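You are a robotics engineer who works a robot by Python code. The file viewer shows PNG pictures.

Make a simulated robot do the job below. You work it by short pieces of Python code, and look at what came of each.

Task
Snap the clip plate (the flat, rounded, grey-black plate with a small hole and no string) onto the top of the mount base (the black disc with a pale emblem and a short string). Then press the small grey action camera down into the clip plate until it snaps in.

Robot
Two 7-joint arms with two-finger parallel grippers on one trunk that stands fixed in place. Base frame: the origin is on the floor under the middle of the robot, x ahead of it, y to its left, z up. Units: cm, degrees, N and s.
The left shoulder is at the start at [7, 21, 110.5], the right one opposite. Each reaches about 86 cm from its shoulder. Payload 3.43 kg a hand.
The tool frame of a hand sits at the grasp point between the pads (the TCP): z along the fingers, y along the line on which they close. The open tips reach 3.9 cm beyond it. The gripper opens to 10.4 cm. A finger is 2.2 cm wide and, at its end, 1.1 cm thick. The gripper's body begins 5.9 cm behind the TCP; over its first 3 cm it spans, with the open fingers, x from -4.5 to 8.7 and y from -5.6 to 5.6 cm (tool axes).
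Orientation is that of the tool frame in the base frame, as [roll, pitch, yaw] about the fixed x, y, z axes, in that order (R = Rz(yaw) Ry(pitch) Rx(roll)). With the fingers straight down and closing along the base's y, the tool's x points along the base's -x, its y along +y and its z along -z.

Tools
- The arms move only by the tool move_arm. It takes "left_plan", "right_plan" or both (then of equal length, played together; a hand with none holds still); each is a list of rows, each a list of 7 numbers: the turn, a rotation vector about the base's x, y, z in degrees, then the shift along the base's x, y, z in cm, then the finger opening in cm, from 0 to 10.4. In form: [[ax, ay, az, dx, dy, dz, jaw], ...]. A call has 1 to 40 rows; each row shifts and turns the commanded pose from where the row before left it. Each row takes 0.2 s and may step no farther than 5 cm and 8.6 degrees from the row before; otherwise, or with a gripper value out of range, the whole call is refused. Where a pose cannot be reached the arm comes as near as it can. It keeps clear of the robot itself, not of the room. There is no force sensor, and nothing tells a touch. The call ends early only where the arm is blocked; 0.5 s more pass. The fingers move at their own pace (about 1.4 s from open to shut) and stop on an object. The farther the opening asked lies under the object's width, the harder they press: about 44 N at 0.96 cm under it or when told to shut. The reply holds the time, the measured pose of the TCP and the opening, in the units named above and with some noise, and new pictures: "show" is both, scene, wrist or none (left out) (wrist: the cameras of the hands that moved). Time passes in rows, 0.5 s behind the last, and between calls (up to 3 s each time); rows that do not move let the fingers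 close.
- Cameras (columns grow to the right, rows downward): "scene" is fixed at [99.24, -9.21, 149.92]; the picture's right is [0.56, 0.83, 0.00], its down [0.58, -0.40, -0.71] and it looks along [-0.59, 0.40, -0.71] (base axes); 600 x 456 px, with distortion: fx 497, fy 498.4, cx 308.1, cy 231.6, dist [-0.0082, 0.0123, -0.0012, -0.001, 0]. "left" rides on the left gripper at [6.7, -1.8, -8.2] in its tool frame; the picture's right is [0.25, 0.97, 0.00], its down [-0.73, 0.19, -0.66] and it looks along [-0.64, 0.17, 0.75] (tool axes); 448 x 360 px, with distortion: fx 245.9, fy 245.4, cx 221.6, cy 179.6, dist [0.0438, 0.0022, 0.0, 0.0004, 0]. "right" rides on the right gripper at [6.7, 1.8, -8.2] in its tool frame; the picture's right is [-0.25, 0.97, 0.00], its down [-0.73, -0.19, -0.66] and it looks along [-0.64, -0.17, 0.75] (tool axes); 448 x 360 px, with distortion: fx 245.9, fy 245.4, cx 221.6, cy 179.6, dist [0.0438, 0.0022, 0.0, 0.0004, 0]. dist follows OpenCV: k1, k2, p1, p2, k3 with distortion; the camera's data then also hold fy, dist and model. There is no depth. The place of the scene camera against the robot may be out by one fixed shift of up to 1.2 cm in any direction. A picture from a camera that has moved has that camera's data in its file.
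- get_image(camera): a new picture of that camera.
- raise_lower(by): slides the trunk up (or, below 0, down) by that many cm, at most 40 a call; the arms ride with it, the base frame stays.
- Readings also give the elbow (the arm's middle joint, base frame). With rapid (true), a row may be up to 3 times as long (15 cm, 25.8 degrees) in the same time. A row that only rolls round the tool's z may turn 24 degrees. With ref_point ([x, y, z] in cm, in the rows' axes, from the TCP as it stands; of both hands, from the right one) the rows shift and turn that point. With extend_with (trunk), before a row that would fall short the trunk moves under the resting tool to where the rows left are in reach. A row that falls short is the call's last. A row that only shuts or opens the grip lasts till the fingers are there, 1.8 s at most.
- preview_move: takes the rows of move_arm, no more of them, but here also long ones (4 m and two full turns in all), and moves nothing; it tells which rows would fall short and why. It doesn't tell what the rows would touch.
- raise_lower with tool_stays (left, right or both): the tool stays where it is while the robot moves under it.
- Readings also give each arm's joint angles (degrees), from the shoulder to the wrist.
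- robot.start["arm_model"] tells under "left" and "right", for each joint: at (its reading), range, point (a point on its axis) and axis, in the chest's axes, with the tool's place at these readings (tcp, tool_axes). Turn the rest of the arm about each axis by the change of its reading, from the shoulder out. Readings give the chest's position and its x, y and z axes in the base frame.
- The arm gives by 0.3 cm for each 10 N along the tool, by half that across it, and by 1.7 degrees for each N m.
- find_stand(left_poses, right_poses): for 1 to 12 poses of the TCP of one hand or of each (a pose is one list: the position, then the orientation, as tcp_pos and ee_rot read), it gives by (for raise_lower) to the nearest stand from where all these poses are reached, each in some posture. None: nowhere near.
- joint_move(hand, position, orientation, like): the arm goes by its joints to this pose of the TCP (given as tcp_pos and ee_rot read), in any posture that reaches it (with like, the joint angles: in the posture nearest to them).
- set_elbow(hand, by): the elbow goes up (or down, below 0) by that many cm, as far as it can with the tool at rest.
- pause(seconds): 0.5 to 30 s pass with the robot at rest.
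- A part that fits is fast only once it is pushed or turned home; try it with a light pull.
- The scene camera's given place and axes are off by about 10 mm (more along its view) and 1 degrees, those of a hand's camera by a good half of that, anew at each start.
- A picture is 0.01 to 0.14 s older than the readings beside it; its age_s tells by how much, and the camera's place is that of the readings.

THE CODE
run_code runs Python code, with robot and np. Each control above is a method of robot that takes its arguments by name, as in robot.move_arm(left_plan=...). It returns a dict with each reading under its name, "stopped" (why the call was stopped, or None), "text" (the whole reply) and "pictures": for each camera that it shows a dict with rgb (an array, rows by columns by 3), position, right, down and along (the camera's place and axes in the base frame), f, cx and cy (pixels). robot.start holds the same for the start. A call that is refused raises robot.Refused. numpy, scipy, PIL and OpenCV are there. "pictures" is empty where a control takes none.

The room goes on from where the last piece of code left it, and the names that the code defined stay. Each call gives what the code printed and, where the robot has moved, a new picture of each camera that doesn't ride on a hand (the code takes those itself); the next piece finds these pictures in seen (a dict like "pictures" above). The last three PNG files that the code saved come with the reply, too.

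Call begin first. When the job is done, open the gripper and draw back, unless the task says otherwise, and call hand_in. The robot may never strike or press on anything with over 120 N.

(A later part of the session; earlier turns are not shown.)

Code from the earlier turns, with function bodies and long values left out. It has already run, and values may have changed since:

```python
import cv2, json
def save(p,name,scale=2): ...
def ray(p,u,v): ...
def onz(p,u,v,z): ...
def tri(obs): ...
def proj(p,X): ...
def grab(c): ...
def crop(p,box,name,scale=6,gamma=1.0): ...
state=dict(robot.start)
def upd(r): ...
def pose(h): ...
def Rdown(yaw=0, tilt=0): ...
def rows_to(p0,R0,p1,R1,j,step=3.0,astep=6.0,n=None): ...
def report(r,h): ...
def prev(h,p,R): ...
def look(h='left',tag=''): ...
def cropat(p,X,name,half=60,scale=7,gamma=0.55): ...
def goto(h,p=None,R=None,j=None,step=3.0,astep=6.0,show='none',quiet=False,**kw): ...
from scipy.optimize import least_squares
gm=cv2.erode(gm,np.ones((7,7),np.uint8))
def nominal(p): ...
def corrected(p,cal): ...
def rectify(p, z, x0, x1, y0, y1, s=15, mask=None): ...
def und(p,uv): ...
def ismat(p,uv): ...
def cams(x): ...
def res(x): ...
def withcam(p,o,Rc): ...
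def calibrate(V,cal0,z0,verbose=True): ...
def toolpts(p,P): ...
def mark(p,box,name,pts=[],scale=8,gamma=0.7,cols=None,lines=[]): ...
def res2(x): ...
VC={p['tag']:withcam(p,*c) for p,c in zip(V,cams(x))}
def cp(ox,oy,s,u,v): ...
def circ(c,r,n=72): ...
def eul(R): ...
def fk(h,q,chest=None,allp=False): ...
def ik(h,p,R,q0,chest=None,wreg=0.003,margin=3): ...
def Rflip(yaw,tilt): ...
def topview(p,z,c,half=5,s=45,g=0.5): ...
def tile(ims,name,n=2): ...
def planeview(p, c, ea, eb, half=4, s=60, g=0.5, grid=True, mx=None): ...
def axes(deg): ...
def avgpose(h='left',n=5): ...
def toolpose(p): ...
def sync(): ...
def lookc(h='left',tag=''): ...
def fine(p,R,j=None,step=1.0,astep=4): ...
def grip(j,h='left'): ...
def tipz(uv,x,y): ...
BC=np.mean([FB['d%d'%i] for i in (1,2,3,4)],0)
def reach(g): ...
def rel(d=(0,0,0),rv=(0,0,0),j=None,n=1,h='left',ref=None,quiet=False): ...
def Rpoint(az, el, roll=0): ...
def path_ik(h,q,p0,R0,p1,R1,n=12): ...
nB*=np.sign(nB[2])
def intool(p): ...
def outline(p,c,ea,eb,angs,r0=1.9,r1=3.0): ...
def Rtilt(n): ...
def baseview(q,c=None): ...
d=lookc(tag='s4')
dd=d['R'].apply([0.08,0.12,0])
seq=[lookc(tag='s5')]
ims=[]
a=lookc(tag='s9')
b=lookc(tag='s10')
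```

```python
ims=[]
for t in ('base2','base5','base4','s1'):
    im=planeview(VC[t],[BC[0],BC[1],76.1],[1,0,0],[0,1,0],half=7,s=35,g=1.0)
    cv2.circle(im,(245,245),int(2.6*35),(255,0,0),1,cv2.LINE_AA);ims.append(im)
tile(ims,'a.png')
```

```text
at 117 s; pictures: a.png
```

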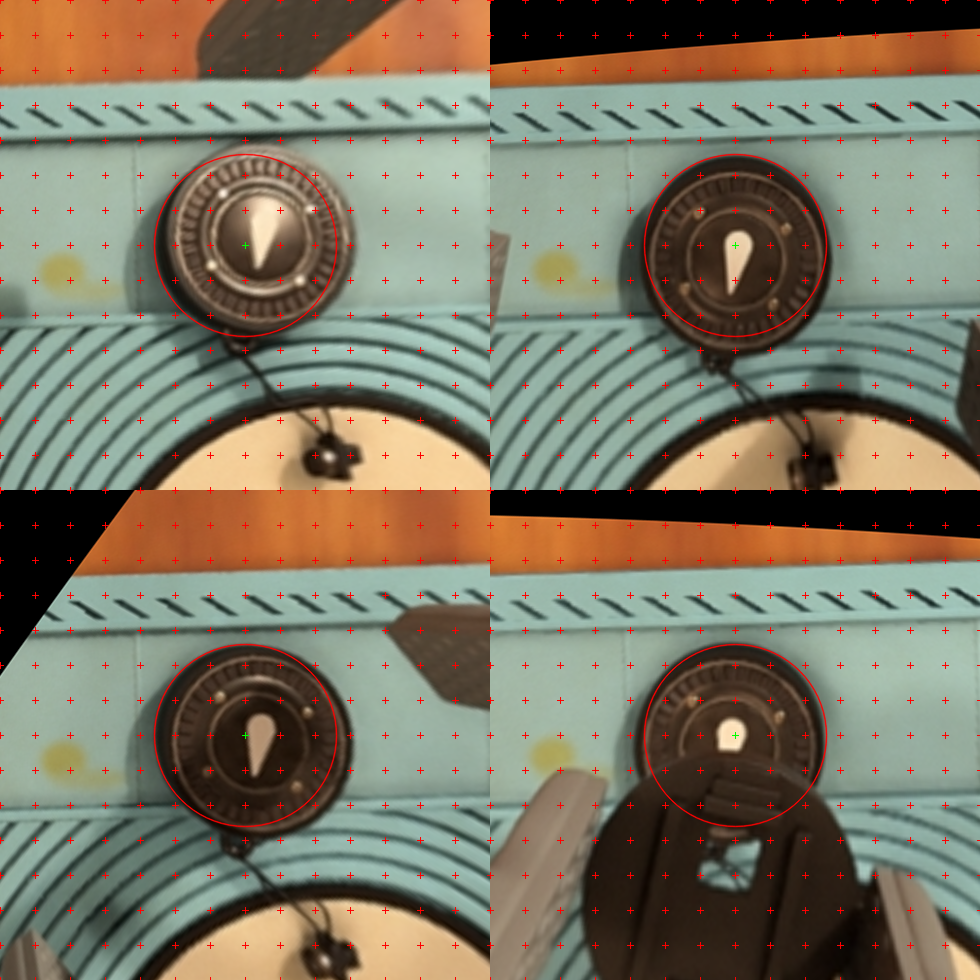

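```python
r=rel(-nB*0.55+np.array([-0.08,0,0]),n=3); a=lookc(tag='s11');print((a['tcp']-BC)@nB)
r=rel(-nB*0.3,n=2); a=lookc(tag='s12');print((a['tcp']-BC)@nB)
grip(6.2)
b=lookc(tag='s13')
r=rel(nB*3,n=4);c=lookc(tag='s14')
grip(8)
tile([mark(q,(120,50,310,200),None,scale=4,gamma=0.55) for q in (VC['s11'],a,b,c)],'a.png')
```

```text
left pos [42.16, 72.79, 80.28] rot [179.5, 3.8, 72.5] gap 5.04 stopped None t 118.1
3.4634597231502453
left pos [41.97, 72.8, 80.14] rot [179.5, 3.8, 72.5] gap 5.04 stopped None t 118.7
3.2548048740312265
gap 6.28 None
left pos [42.05, 72.92, 83.03] rot [179.4, 3.5, 72.6] gap 6.24 stopped None t 120.5
gap 7.98 None
at 121 s; pictures: scene, a.png
```

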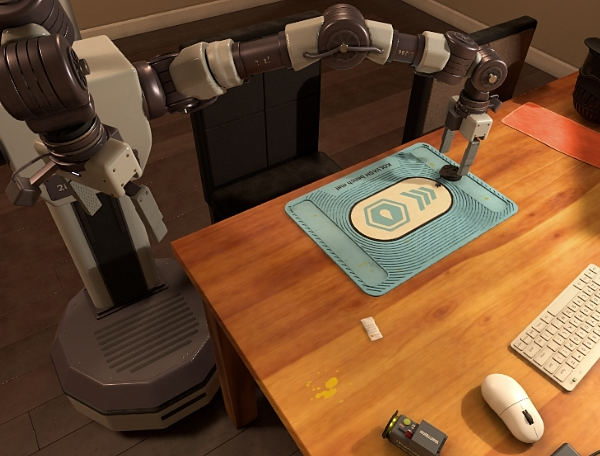

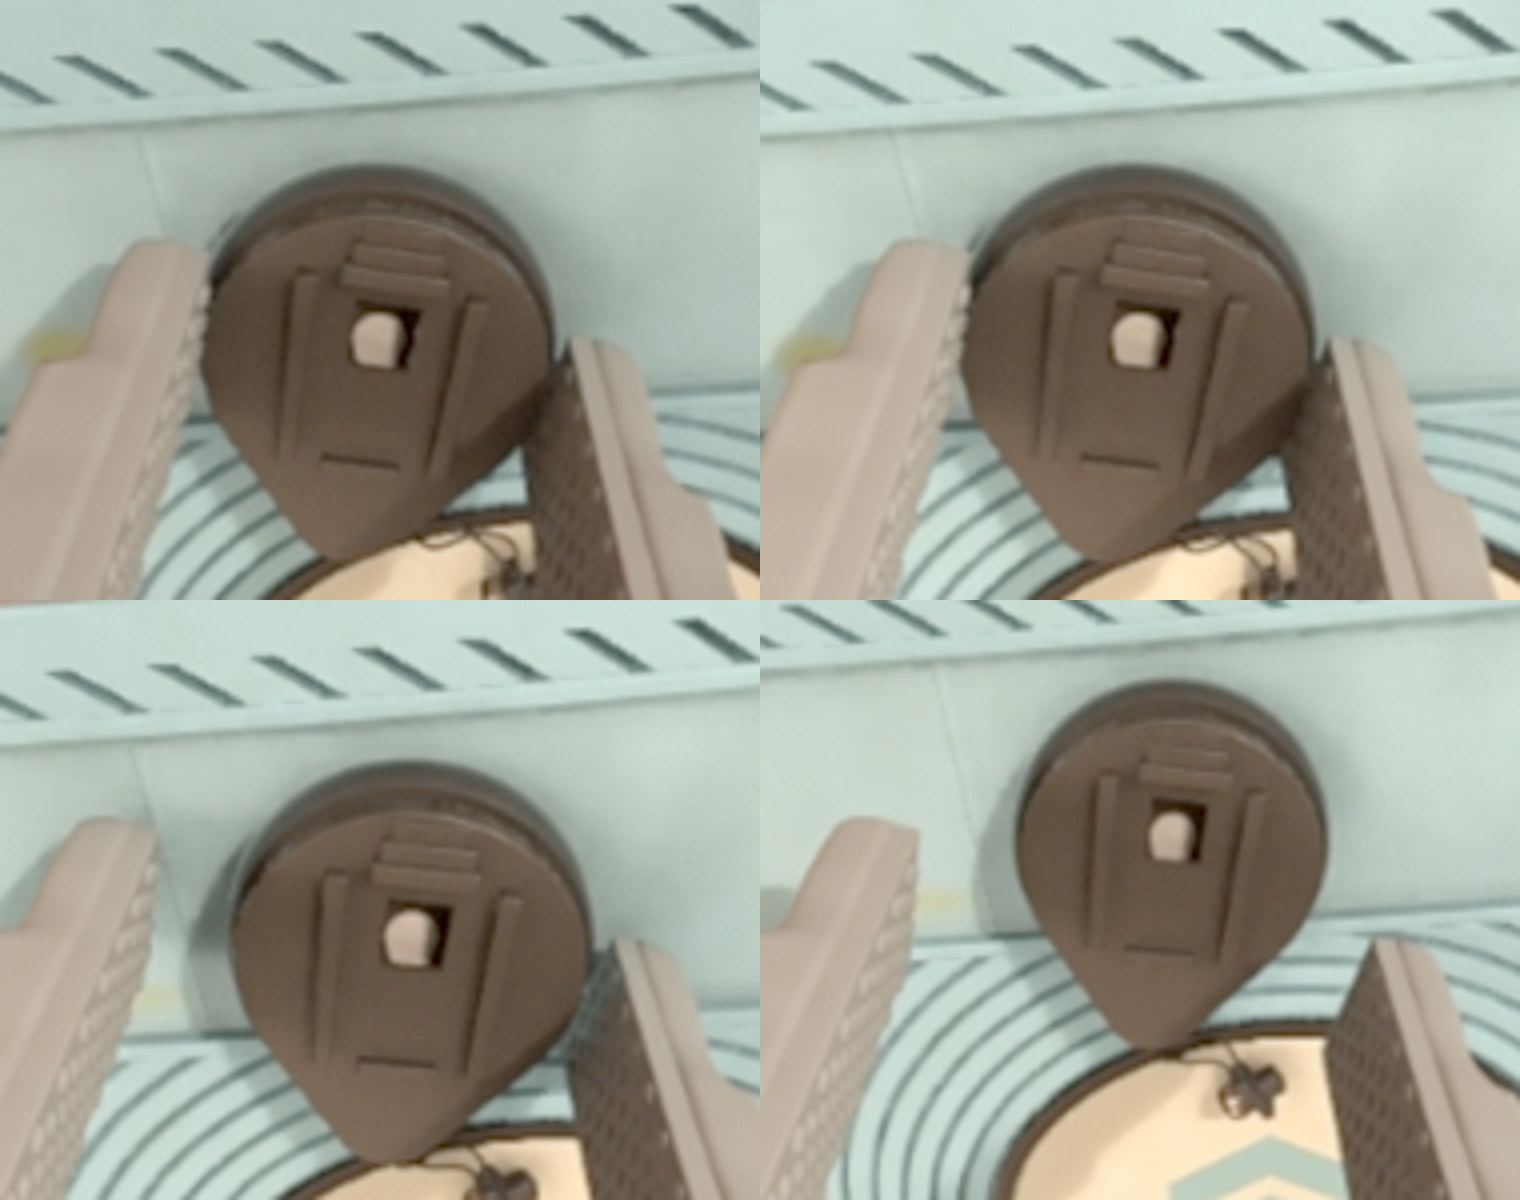

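```python
r=rel([0,0,1.5],j=10.4,n=5)
c0=np.array([42.6,72.6,77.5])
QS=[]
for k,(yaw,tilt) in enumerate(((-107,0),(-150,0),(-60,0),(0,0),(40,0))):
    e_,_=axes(yaw)
    r=goto('left',c0-e_*1.0+[0,0,6.5],Rdown(yaw,tilt),astep=8)
    QS.append(lookc(tag='q%d'%k))
e1,e2=axes(-104);e1=Rtilt(nB).apply(e1);e2=Rtilt(nB).apply(e2)
tile([planeview(q,c0,e1,e2,half=4,s=60,mx=170,g=0.7) for q in QS],'a.png',3)
```

```text
left pos [42.14, 72.88, 84.45] rot [179.4, 3.7, 72.6] gap 10.37 stopped None t 122.6
left pos [42.69, 73.6, 83.99] rot [180.0, 0.1, 72.6] gap 10.37 stopped None t 123.2
left pos [43.37, 73.1, 84.07] rot [179.9, -0.1, 30.1] gap 10.37 stopped None t 124.9
left pos [42.14, 73.44, 84.14] rot [-180.0, -0.1, 120.3] gap 10.37 stopped None t 127.7
left pos [41.64, 72.37, 84.03] rot [-179.8, -0.1, 179.6] gap 10.37 stopped None t 129.8
left pos [41.74, 72.01, 83.88] rot [179.8, -0.2, -140.0] gap 10.37 stopped None t 131.3
at 131 s; pictures: scene, a.png
```

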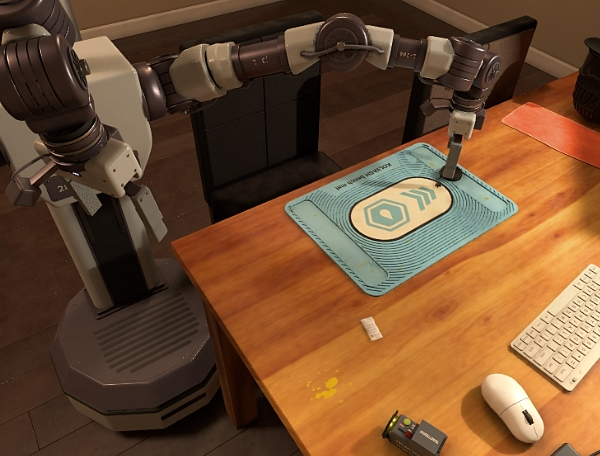

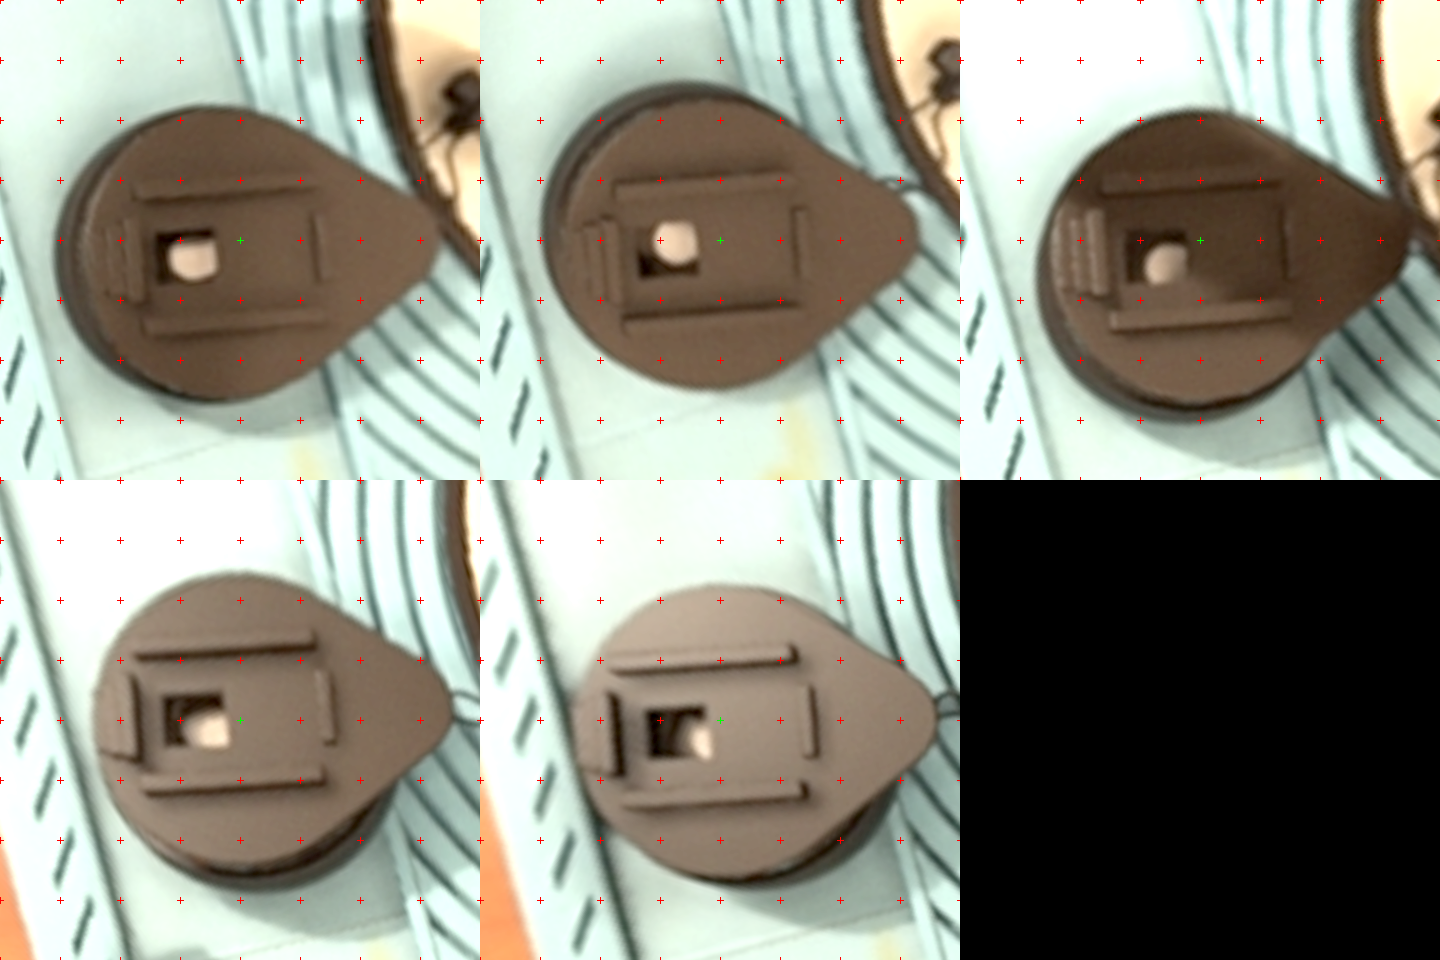

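```python
r=goto('left',[44,66,94],Rdown(0,0),astep=8)
r=goto('left',[50,45,100],Rdown(-90,0),astep=8)
r=goto('left',[54,40,102],Rdown(-175,0),astep=8)
r=goto('left',[56,38,102],Rflip(0,50),astep=8)
q0=np.array(state['left_joint angles']);print(q0)
for tgt,Rt in (([58,36,102],Rflip(0,55)),([62,32,102],Rflip(0,55))):
  for seed in ([100,30,-80,80,-40,-20,-40],[70,40,-40,90,-30,-30,-40]):
    q1,e=ik('left',np.array(tgt),Rt,seed);print(q1.round(),round(e,2))
    for s in np.linspace(0,1,6):
        P,Rw,pts=fk('left',q0+(q1-q0)*s,allp=True);print('   ',P.round(),pts[3].round(),pts[5].round())
```

```text
left pos [43.97, 66.05, 94.0] rot [-179.9, 0.1, -179.8] gap 10.37 stopped None t 132.8
left pos [48.79, 49.48, 98.6] rot [-180.0, 0.1, 108.6] gap 10.37 stopped None t 136.0
!! err 4.85 18.6
time: 136.0
left_tcp_pos: [48.79, 49.48, 98.6]
left_ee_rot: [-180.0, 0.1, 108.6]
left_finger_gap: 10.37
left_joint angles: [-33.0, 146.5, 14.0, 63.7, -83.3, 54.2, 20.4]
left_elbow: [25.72, 40.18, 122.34]
left hand out of reach, approached as far as the arm can: row 10 (row 10: joint 2, 5 at its end (1 is at the shoulder); short by 1.0 cm and 4.0 degrees)
right_tcp_pos: [46.02, -2.19, 106.22]
right_ee_rot: [-179.7, 10.3, -60.2]
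right_finger_gap: 10.39
right_joint angles: [148.1, 5.7, -120.1, 80.3, -69.7, 67.8, 44.6]
right_elbow: [27.27, -21.71, 128.04]
left joints allow a turn about the tool's z of: [190.0, -150.0]
trunk travel left (down, up): [-48.0, 46.0]
chest position: [0.37, 0.09, 98.67]
chest axes: [[1.0, 0.0, -0.0037], [0.0, 1.0, -0.0017], [0.0037, 0.0017, 1.0]]
left pos [49.05, 48.75, 98.82] rot [179.4, 0.3, 100.6] gap 10.37 stopped None t 136.8
!! err 10.54 95.6
time: 136.8
left_tcp_pos: [49.05, 48.75, 98.82]
left_ee_rot: [179.4, 0.3, 100.6]
left_finger_gap: 10.37
left_joint angles: [-32.8, 146.6, 15.7, 63.9, -84.1, 53.6, 13.0]
left_elbow: [25.85, 39.69, 122.14]
left hand out of reach, approached as far as the arm can: row 2 (row 2: joint 2, 5 at its end (1 is at the shoulder); short by 0.9 cm and 8.0 degrees)
right_tcp_pos: [46.03, -2.18, 106.24]
right_ee_rot: [-179.7, 10.3, -60.2]
right_finger_gap: 10.39
right_joint angles: [148.5, 5.3, -120.6, 79.8, -69.7, 68.4, 44.1]
right_elbow: [27.04, -21.91, 127.67]
left joints allow a turn about the tool's z of: [180.0, -150.0]
trunk travel left (down, up): [-48.0, 46.0]
chest position: [0.46, 0.1, 98.44]
chest axes: [[1.0, 0.0, -0.0037], [0.0, 1.0, -0.0017], [0.0037, 0.0017, 1.0]]
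left pos [55.9, 37.92, 102.01] rot [-179.9, -50.1, 0.0] gap 10.37 stopped None t 140.1
[-12.9 127.2  27.2 113.1 -46.7   0.2 -38.7]
[119.  64. -81. 111. -79. -16. -46.] 0.0
    [ 56.  38. 102.] [ 15.  48. 120.] [ 40.  38. 115.]
    [ 50.  51. 102.] [  6.  53. 114.] [ 34.  48. 114.]
    [48. 54. 97.] [  5.  56. 105.] [ 32.  52. 109.]
    [51. 50. 93.] [ 10.  57. 100.] [ 35.  50. 105.]
    [56. 42. 95.] [ 18.  55. 100.] [ 40.  43. 107.]
    [ 58.  36. 102.] [ 23.  52. 108.] [ 42.  36. 113.]
[116.  64. -78. 110. -81. -17. -46.] 0.01
    [ 56.  38. 102.] [ 15.  48. 120.] [ 40.  38. 115.]
    [ 50.  51. 102.] [  7.  53. 114.] [ 34.  48. 114.]
    [48. 54. 97.] [  5.  56. 105.] [ 32.  52. 109.]
    [51. 50. 93.] [ 10.  57. 100.] [ 35.  50. 105.]
    [56. 42. 95.] [ 18.  55. 100.] [ 40.  44. 107.]
    [ 58.  36. 102.] [ 23.  52. 107.] [ 42.  36. 113.]
[118.  55. -85. 105. -77. -19. -44.] 0.0
    [ 56.  38. 102.] [ 15.  48. 120.] [ 40.  38. 115.]
    [ 50.  51. 101.] [  7.  54. 113.] [ 34.  49. 113.]
    [49. 54. 95.] [  6.  56. 104.] [ 33.  52. 107.]
    [54. 48. 91.] [13. 56. 98.] [ 38.  49. 103.]
    [60. 39. 94.] [ 22.  53. 100.] [ 44.  41. 106.]
    [ 62.  32. 102.] [ 27.  49. 109.] [ 46.  32. 113.]
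[112.  55. -76. 104. -81. -21. -45.] 0.01
    [ 56.  38. 102.] [ 15.  48. 120.] [ 40.  38. 115.]
    [ 50.  51. 102.] [  7.  54. 113.] [ 34.  48. 113.]
    [49. 55. 95.] [  7.  56. 104.] [ 33.  52. 107.]
    [54. 49. 92.] [13. 56. 98.] [ 38.  49. 104.]
    [59. 40. 94.] [ 22.  53. 100.] [ 44.  41. 106.]
    [ 62.  32. 102.] [ 28.  48. 108.] [ 46.  32. 113.]
at 140 s; pictures: scene
```

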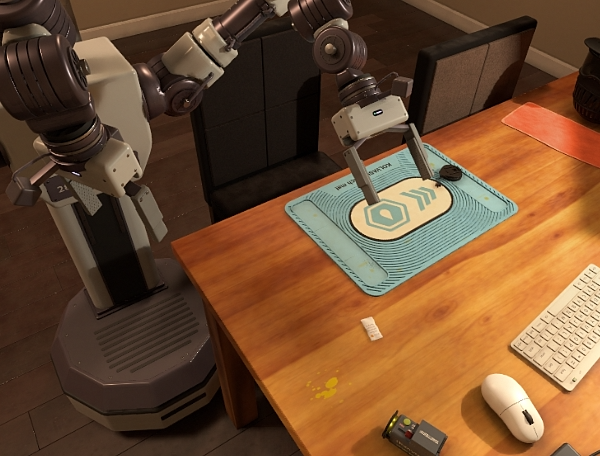

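```python
r=upd(robot.raise_lower(by=8));report(r,'left')
q1,e=ik('left',np.array([62,32,106]),Rflip(0,55),[105,50,-76,100,-75,-20,-45]);print(q1,e)
r=upd(robot.joint_move(hand='left',position=[62,32,106],orientation=eul(Rflip(0,55)),like=[float(v) for v in q1]));print(r['text'])
prev('left',[78,22,95],Rflip(10,50))
```

```text
left pos [55.98, 37.86, 109.77] rot [-179.7, -50.0, -0.4] gap 10.37 stopped None t 141.7
[106.77  57.32 -75.84 108.07 -77.66 -24.55 -44.52] 0.00046829438228784245
time: 146.0
left_tcp_pos: [61.98, 32.05, 106.07]
left_ee_rot: [-179.9, -55.2, -0.2]
left_finger_gap: 10.37
left_joint angles: [107.4, 57.4, -75.9, 108.8, -78.1, -24.4, -43.9]
left_elbow: [27.38, 49.6, 113.54]
right_tcp_pos: [46.13, -2.14, 114.19]
right_ee_rot: [-179.7, 10.3, -60.2]
right_finger_gap: 10.39
right_joint angles: [148.6, 5.3, -120.9, 79.8, -69.3, 68.5, 44.2]
right_elbow: [26.94, -22.06, 135.87]
trunk travel left (down, up): [-56.0, 38.0]
chest position: [0.42, 0.09, 106.51]
chest axes: [[1.0, 0.0, -0.0038], [0.0, 1.0, -0.0013], [0.0038, 0.0013, 1.0]]
every row is in reach
at 146 s; pictures: scene
```

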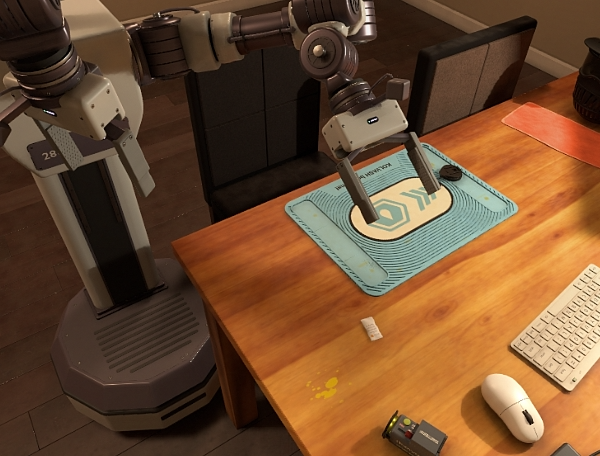

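```python
r=goto('left',[78,22,96],Rflip(10,55))
a=lookc(tag='c1');save(a,'a.png')
r=goto('left',[80,21,89],Rflip(20,55))
b=lookc(tag='c2');save(b,'b.png');print(state['left_joint angles'])
cropat(b,[84,22,79],'c.png',80,6,0.7)
```

```text
left pos [77.96, 21.94, 95.97] rot [-179.8, -54.7, 9.8] gap 10.37 stopped None t 148.1
left pos [79.9, 20.91, 89.0] rot [179.3, -55.3, 20.4] gap 10.37 stopped None t 149.8
[90.7, 19.7, -90.6, 59.3, -53.7, -44.4, -45.3]
c.png origin 124 76 scale 6
at 150 s; pictures: scene, a.png, b.png, c.png
```

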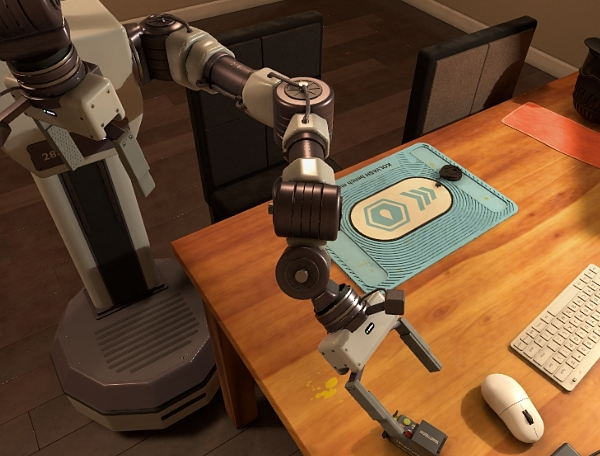

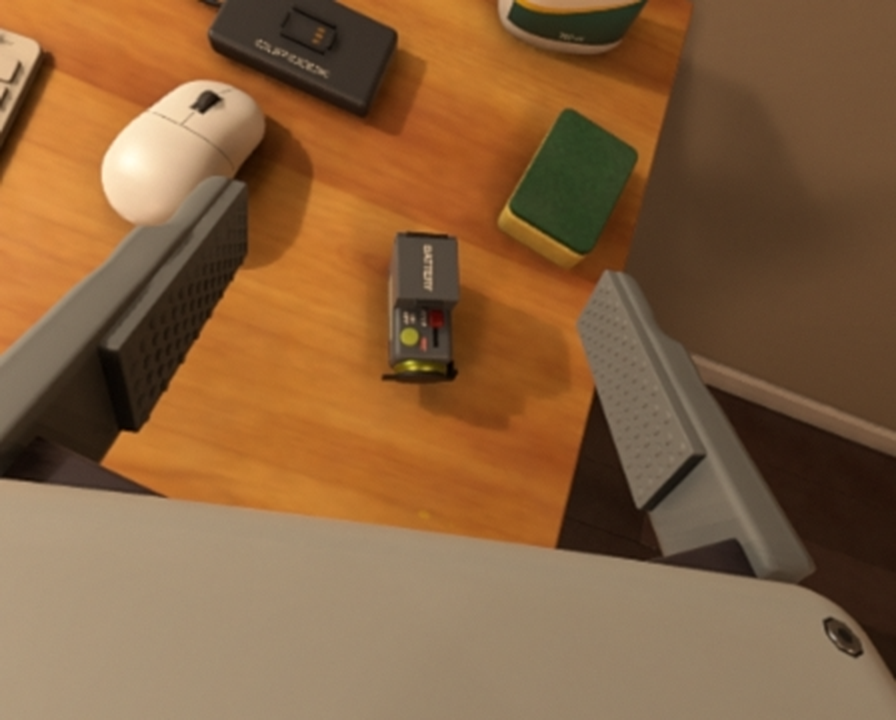

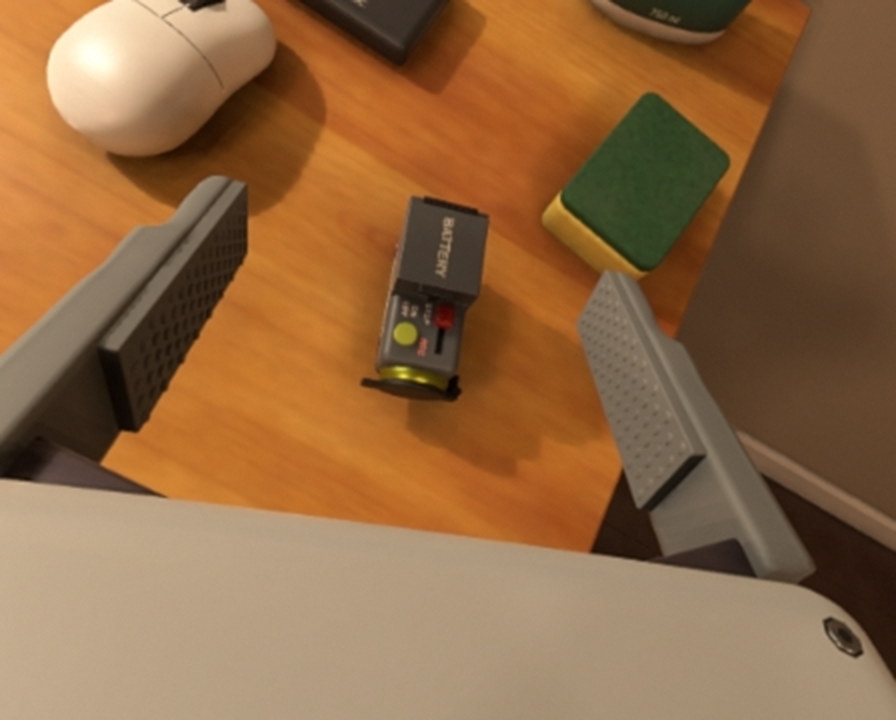

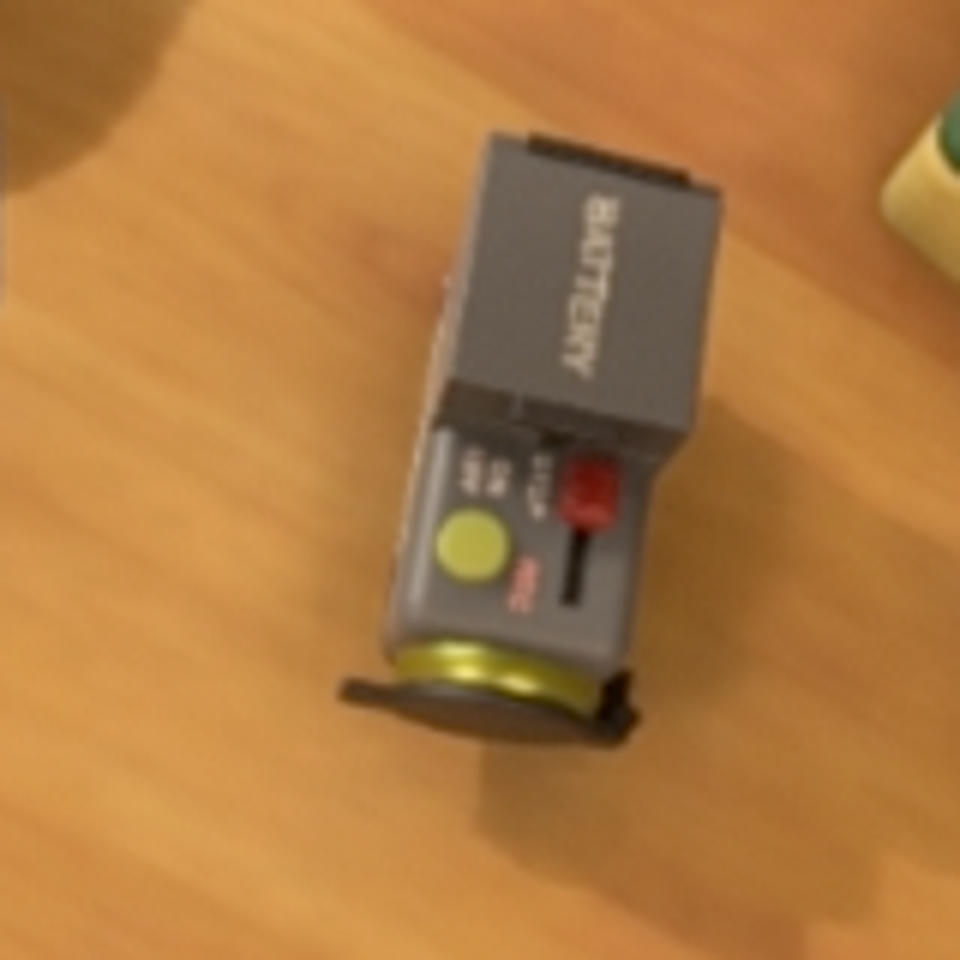

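```python
CC=np.array([84,22,79])
r=goto('left',[76,27,86],Rflip(-30,75))
a=lookc(tag='c3');cropat(a,CC,'a.png',65,7,0.7)
r=goto('left',[75,16,86],Rflip(35,75))
b=lookc(tag='c4');cropat(b,CC,'b.png',65,7,0.7)
r=goto('left',[74,19,84],Rflip(20,85))
c=lookc(tag='c5');cropat(c,CC,'c.png',65,7,0.7)
print(state['left_joint angles'],state['left_elbow'])
```

```text
left pos [76.04, 27.05, 86.11] rot [-179.9, -74.9, -29.9] gap 10.37 stopped None t 152.3
a.png origin 145 70 scale 7
left pos [75.06, 15.78, 85.99] rot [-179.6, -74.8, 34.7] gap 10.37 stopped None t 155.2
b.png origin 144 57 scale 7
left pos [74.03, 18.84, 84.1] rot [178.2, -85.1, 22.1] gap 10.37 stopped None t 156.9
c.png origin 145 66 scale 7
[85.4, 23.0, -123.1, 83.3, 8.0, -80.6, -63.1] [40.17, 32.32, 102.31]
at 157 s; pictures: scene, a.png, b.png, c.png
```

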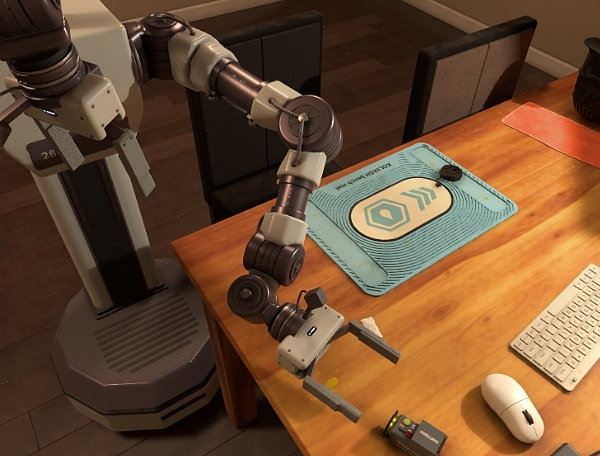

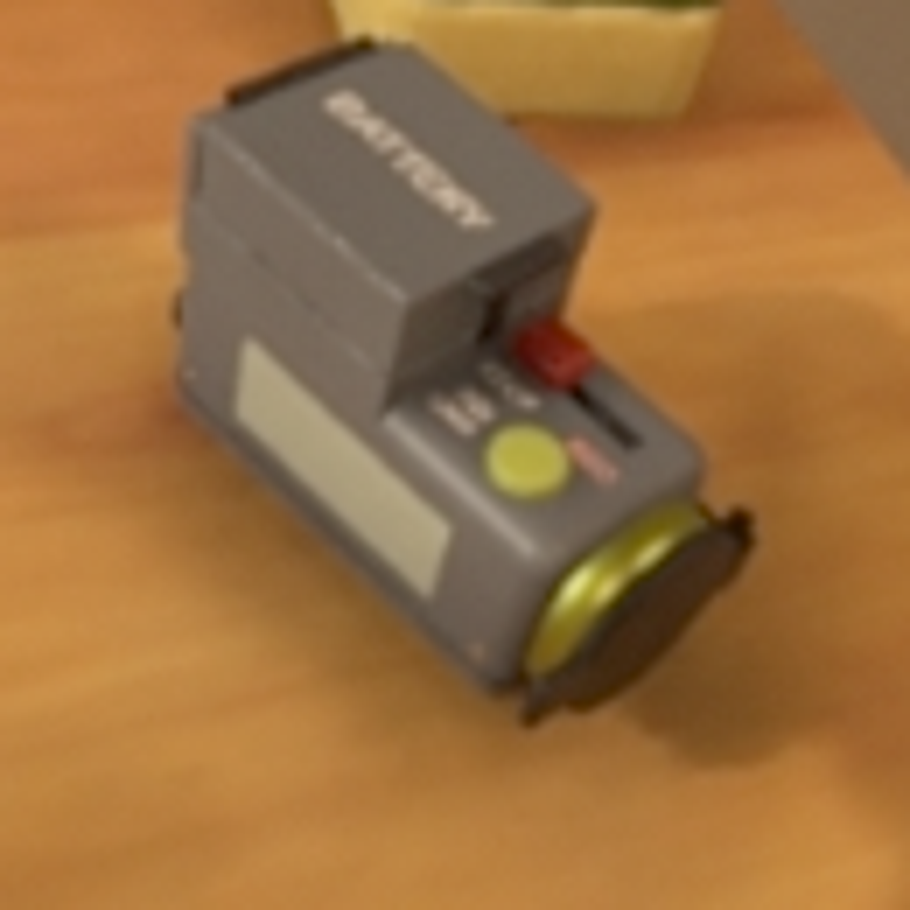

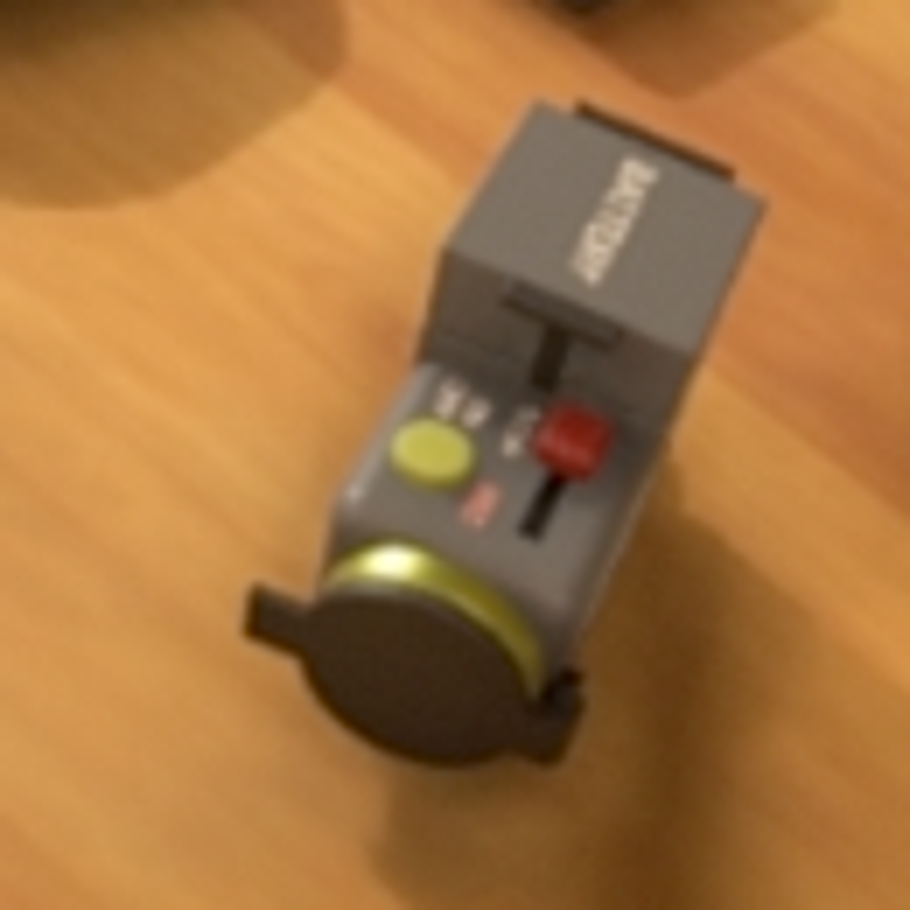

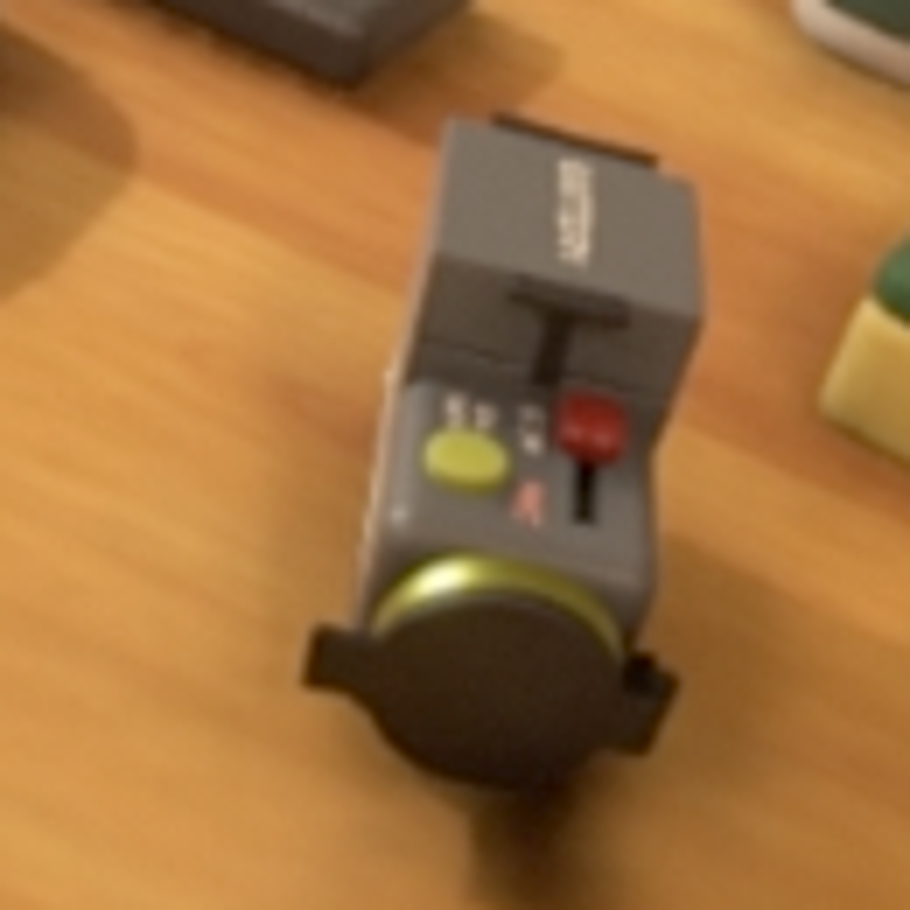

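```python
oc={'c2':(124,76,6),'c3':(145,70,7),'c4':(144,57,7),'c5':(145,66,7)}
cf={'lidFL':{'c2':(450,376),'c3':(407,303),'c4':(443,250),'c5':(432,256)},
'lidFR':{'c2':(694,432),'c3':(597,205),'c4':(698,356),'c5':(704,318)},
'lidRL':{'c2':(492,133),'c3':(190,118),'c4':(538,99),'c5':(448,120)},
'lidRR':{'c2':(722,189),'c3':(405,42),'c4':(768,201),'c5':(691,182)},
'btn':{'c2':(472,544),'c3':(527,457),'c4':(432,450),'c5':(466,458)},
'slot':{'c2':(571,603),'c3':(634,444),'c4':(530,535),'c5':(585,522)},
'blockL':{'c2':(434,426),'c3':(384,412),'c4':(418,365),'c5':(408,381)},
'tab':{'c2':(340,685),'c4':(250,586),'c5':(315,625)},
}
FC={}
for k,dv in cf.items():
    FC[k],e=tri([(VC[t],*cp(*oc[t],*uv)) for t,uv in dv.items()]);print(k,FC[k],e)
ax=(FC['lidRL']+FC['lidRR']-FC['lidFL']-FC['lidFR'])/2;lat=(FC['lidFL']+FC['lidRL']-FC['lidFR']-FC['lidRR'])/2
print(ax,np.linalg.norm(ax),np.degrees(np.arctan2(ax[1],ax[0])),lat,np.linalg.norm(lat),np.degrees(np.arctan2(lat[1],lat[0]))-90)
LC=np.mean([FC[k] for k in('lidFL','lidFR','lidRL','lidRR')],0)
CA=np.degrees(np.arctan2(ax[1],ax[0]));ca,cb=axes(CA)
W=np.linalg.norm(lat)
side=LC+cb*W/2;side[2]=78
ims=[planeview(VC[t],side,-ca,[0,0,1],half=6,s=45,g=0.7) for t in ('c3','t6','t5','L3')]
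tile(ims,'a.png');print(LC)
```

```text
lidFL [84.26 23.14 81.54] [0.1, 0.15, 0.1, 0.1]
lidFR [85.44 19.87 81.58] [0.14, 0.15, 0.09, 0.1]
lidRL [87.86 24.48 81.47] [0.15, 0.15, 0.11, 0.1]
lidRR [88.94 21.16 81.55] [0.05, 0.07, 0.09, 0.11]
btn [82.87 21.74 80.  ] [0.11, 0.16, 0.11, 0.13]
slot [82.9  20.07 79.82] [0.11, 0.14, 0.1, 0.12]
blockL [84.23 23.1  79.72] [0.1, 0.16, 0.09, 0.11]
tab [80.26 22.3  78.74] [0.02, 0.09, 0.1]
[ 3.55  1.32 -0.06] 3.7895620607065283 20.366096229770918 [-1.13  3.29 -0.06] 3.483683020960827 18.921932857594044
[86.62 22.16 81.53]
at 157 s; pictures: a.png
```

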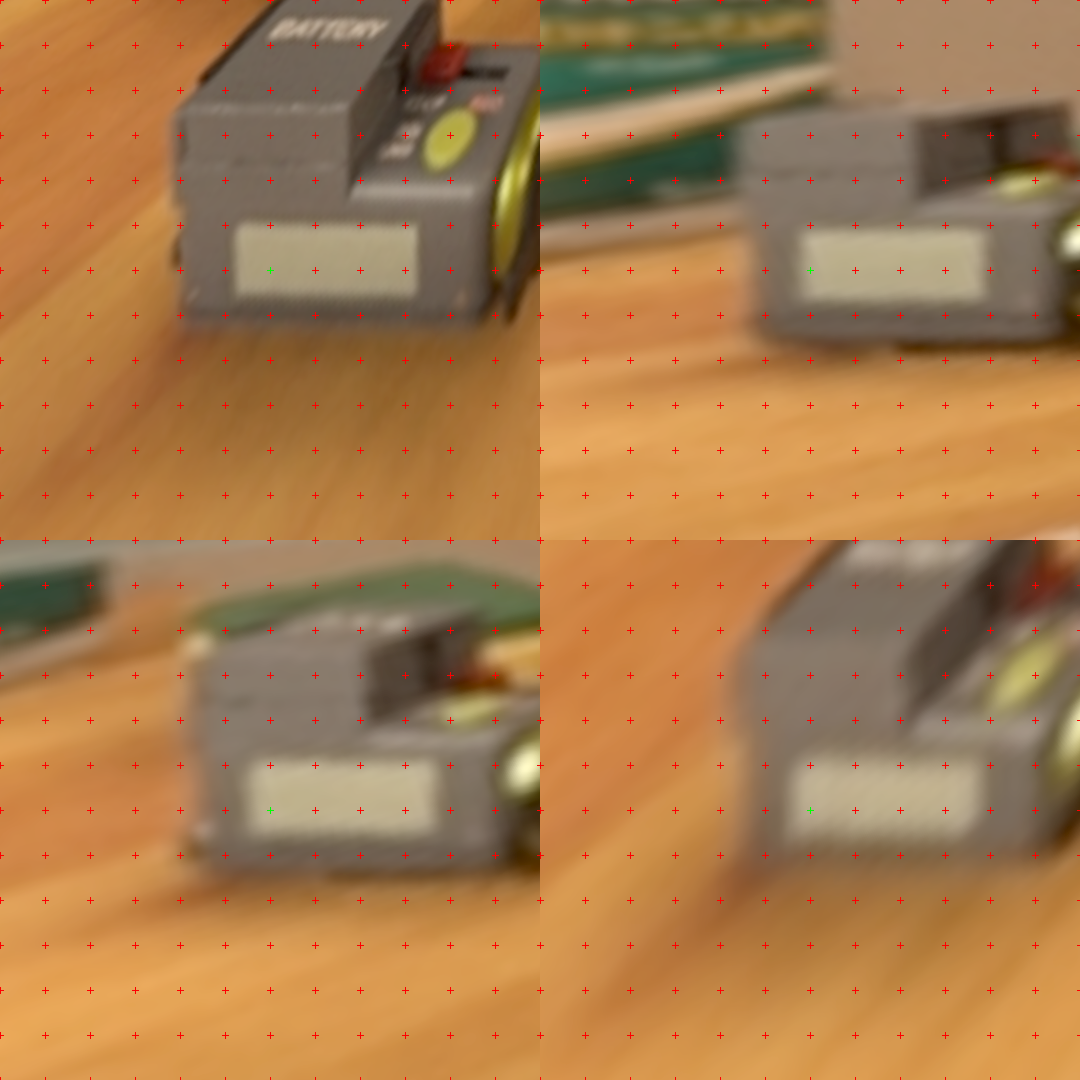

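```python
def blob(p,uv,rad=12):
    u,v=map(int,uv);a=p['rgb'][v-rad:v+rad,u-rad:u+rad].astype(float);w=a[...,1]/a[...,0];w=np.clip(w-np.percentile(w,70)-0.04,0,None)
    n,lab=cv2.connectedComponents((w>0).astype(np.uint8));k=np.argmax([w[lab==i].sum() for i in range(n)]);w=w*(lab==k)
    yy,xx=np.mgrid[v-rad:v+rad,u-rad:u+rad];return (w*xx).sum()/w.sum(),(w*yy).sum()/w.sum()
ob=[(VC[t],*blob(VC[t],uv)) for t,uv in (('L1',(69,108)),('L3',(168,162)),('plate1',(22,145)),('t5',(111,198)))];print(tri(ob))
CA=19.8;ca,cb=axes(CA)
BODY=LC-1.45*ca
TILT=50
RG=Rflip(CA,TILT);zdir=RG.apply([0,0,1])
tipc=np.array([*(BODY+0.6*ca)[:2],77.6]);PG=tipc-2.69*zdir;print(BODY,PG,zdir)
for cz in (106.5,100,95):
    print(cz,ik('left',PG,RG,[85,8,-90,30,-40,-30,-55],np.array([0.42,0.09,cz]),margin=1))
r=goto('left',[78,20,89],Rflip(CA,55),j=6.5)
p0,R0=pose('left')
rows=rows_to(p0,R0,PG+[0,0,6],RG,6.5)+rows_to(PG+[0,0,6],RG,PG,RG,6.5)
print(robot.preview_move(left_plan=rows)['text'])
```

```text
(array([70.87, 17.73, 76.44]), [0.86, 0.93, 0.99, 0.83])
[85.26 21.67 81.53] [83.89 21.18 79.33] [ 0.72  0.26 -0.64]
106.5 (array([ 81.48,   3.85, -92.3 ,  18.85, -36.59, -26.04, -65.81]), np.float64(0.004642845211145882))
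100 (array([ 88.18,   7.28, -91.91,  27.16, -45.22, -28.49, -61.03]), np.float64(0.000883300642058466))
95 (array([ 92.84,   7.21, -90.23,  27.  , -50.33, -28.31, -61.12]), np.float64(0.0010189636353662797))
left pos [78.2, 20.17, 88.8] rot [-179.6, -55.3, 19.1] gap 6.49 stopped None t 158.5
every row is in reach
at 159 s; pictures: scene
```

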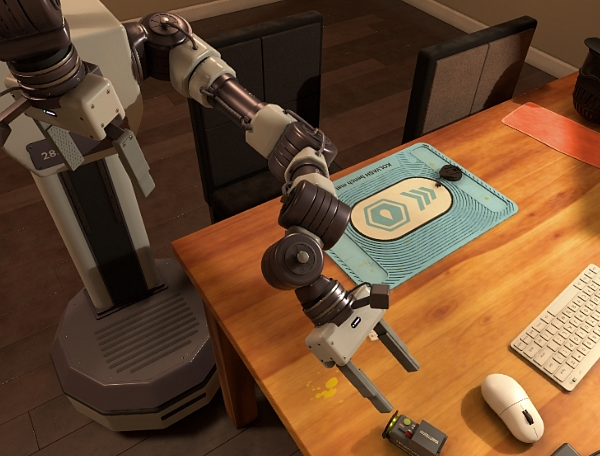

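```python
from scipy.ndimage import gaussian_filter
def ncc_z(t1,t2,box,zs):
    out=[]
    for z in zs:
        A,ma,_,_=rectify(VC[t1],z,*box,8,gm);B,mb,_,_=rectify(VC[t2],z,*box,8,gm)
        f=lambda I:(lambda g:gaussian_filter(g,1)-gaussian_filter(g,8))(np.log(I[...,1].astype(float)+5))
        m=cv2.erode(((ma>0)&(mb>0)).astype(np.uint8),np.ones((17,17),np.uint8))>0
        out.append(np.corrcoef(f(A)[m],f(B)[m])[0,1] if m.sum()>200 else np.nan)
    return np.array(out)
zs=np.arange(75,76.8,0.1)
for t1,t2,box in (('plate2','t5',(62,78,32,46)),('plate1','plate5',(62,78,32,46)),('L1','t6',(62,76,33,46)),('plate2','t6',(62,76,33,46)),('c2','c4',(84,94,24,31))):
    n=ncc_z(t1,t2,box,zs)
    if not np.all(np.isnan(n)): print(t1,t2,zs[np.nanargmax(n)].round(2),np.nanmax(n).round(2))
r=upd(robot.raise_lower(by=-6,tool_stays='both'));report(r,'left')
r=goto('left',PG-zdir*2+[0,0,5],RG,step=2)
a=lookc(tag='c6')
ims=[planeview(a,LC,ca,cb,half=7,s=50,g=0.8)];tile(ims,'a.png',1);save(a,'b.png')
```

```text
plate2 t5 76.1 0.96
plate1 plate5 75.9 0.95
L1 t6 75.9 0.82
plate2 t6 75.9 0.85
c2 c4 76.4 0.29
left pos [78.22, 20.11, 88.96] rot [-179.7, -55.5, 19.3] gap 6.49 stopped None t 160.1
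left pos [82.38, 20.7, 85.63] rot [-180.0, -49.7, 19.6] gap 6.49 stopped None t 161.2
at 161 s; pictures: scene, a.png, b.png
```

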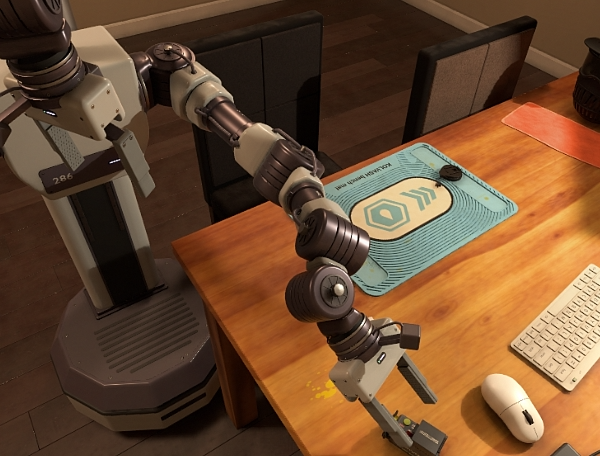

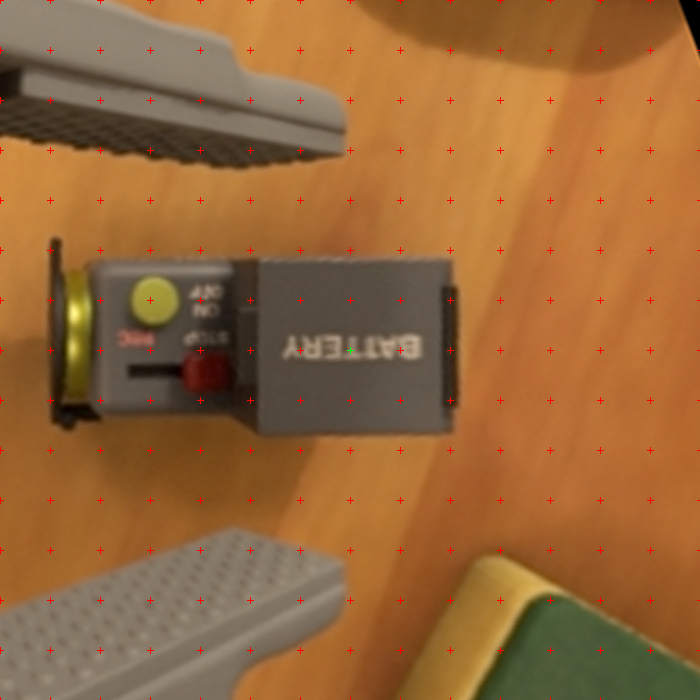

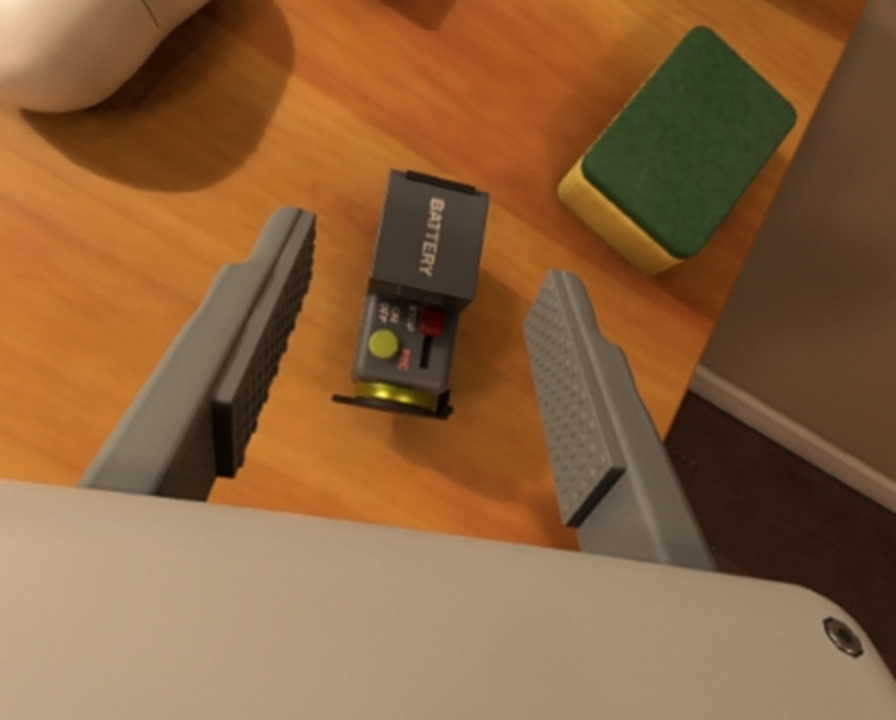

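```python
r=fine(PG+[0,0,2.5]+cb*0.05,RG,j=5.8,step=1.5)
a=lookc(tag='c7')
r=fine(PG+cb*0.05,RG,step=0.8)
b=lookc(tag='c8')
tile([planeview(q,LC,ca,cb,half=7,s=45,g=0.8) for q in (a,b)],'a.png',2);save(b,'b.png')
S4=grab('scene');crop(S4,(350,370,470,456),'c.png',8,0.7)
```

```text
at [83.93 21.18 81.72] [179.6 -49.8  20. ] want [83.87 21.22 81.83] gap 5.77 stopped None t 162.4
at [83.92 21.27 79.32] [179.8 -50.2  19.9] want [83.87 21.22 79.33] gap 5.77 stopped None t 163.5
at 163 s; pictures: scene, a.png, b.png, c.png
```

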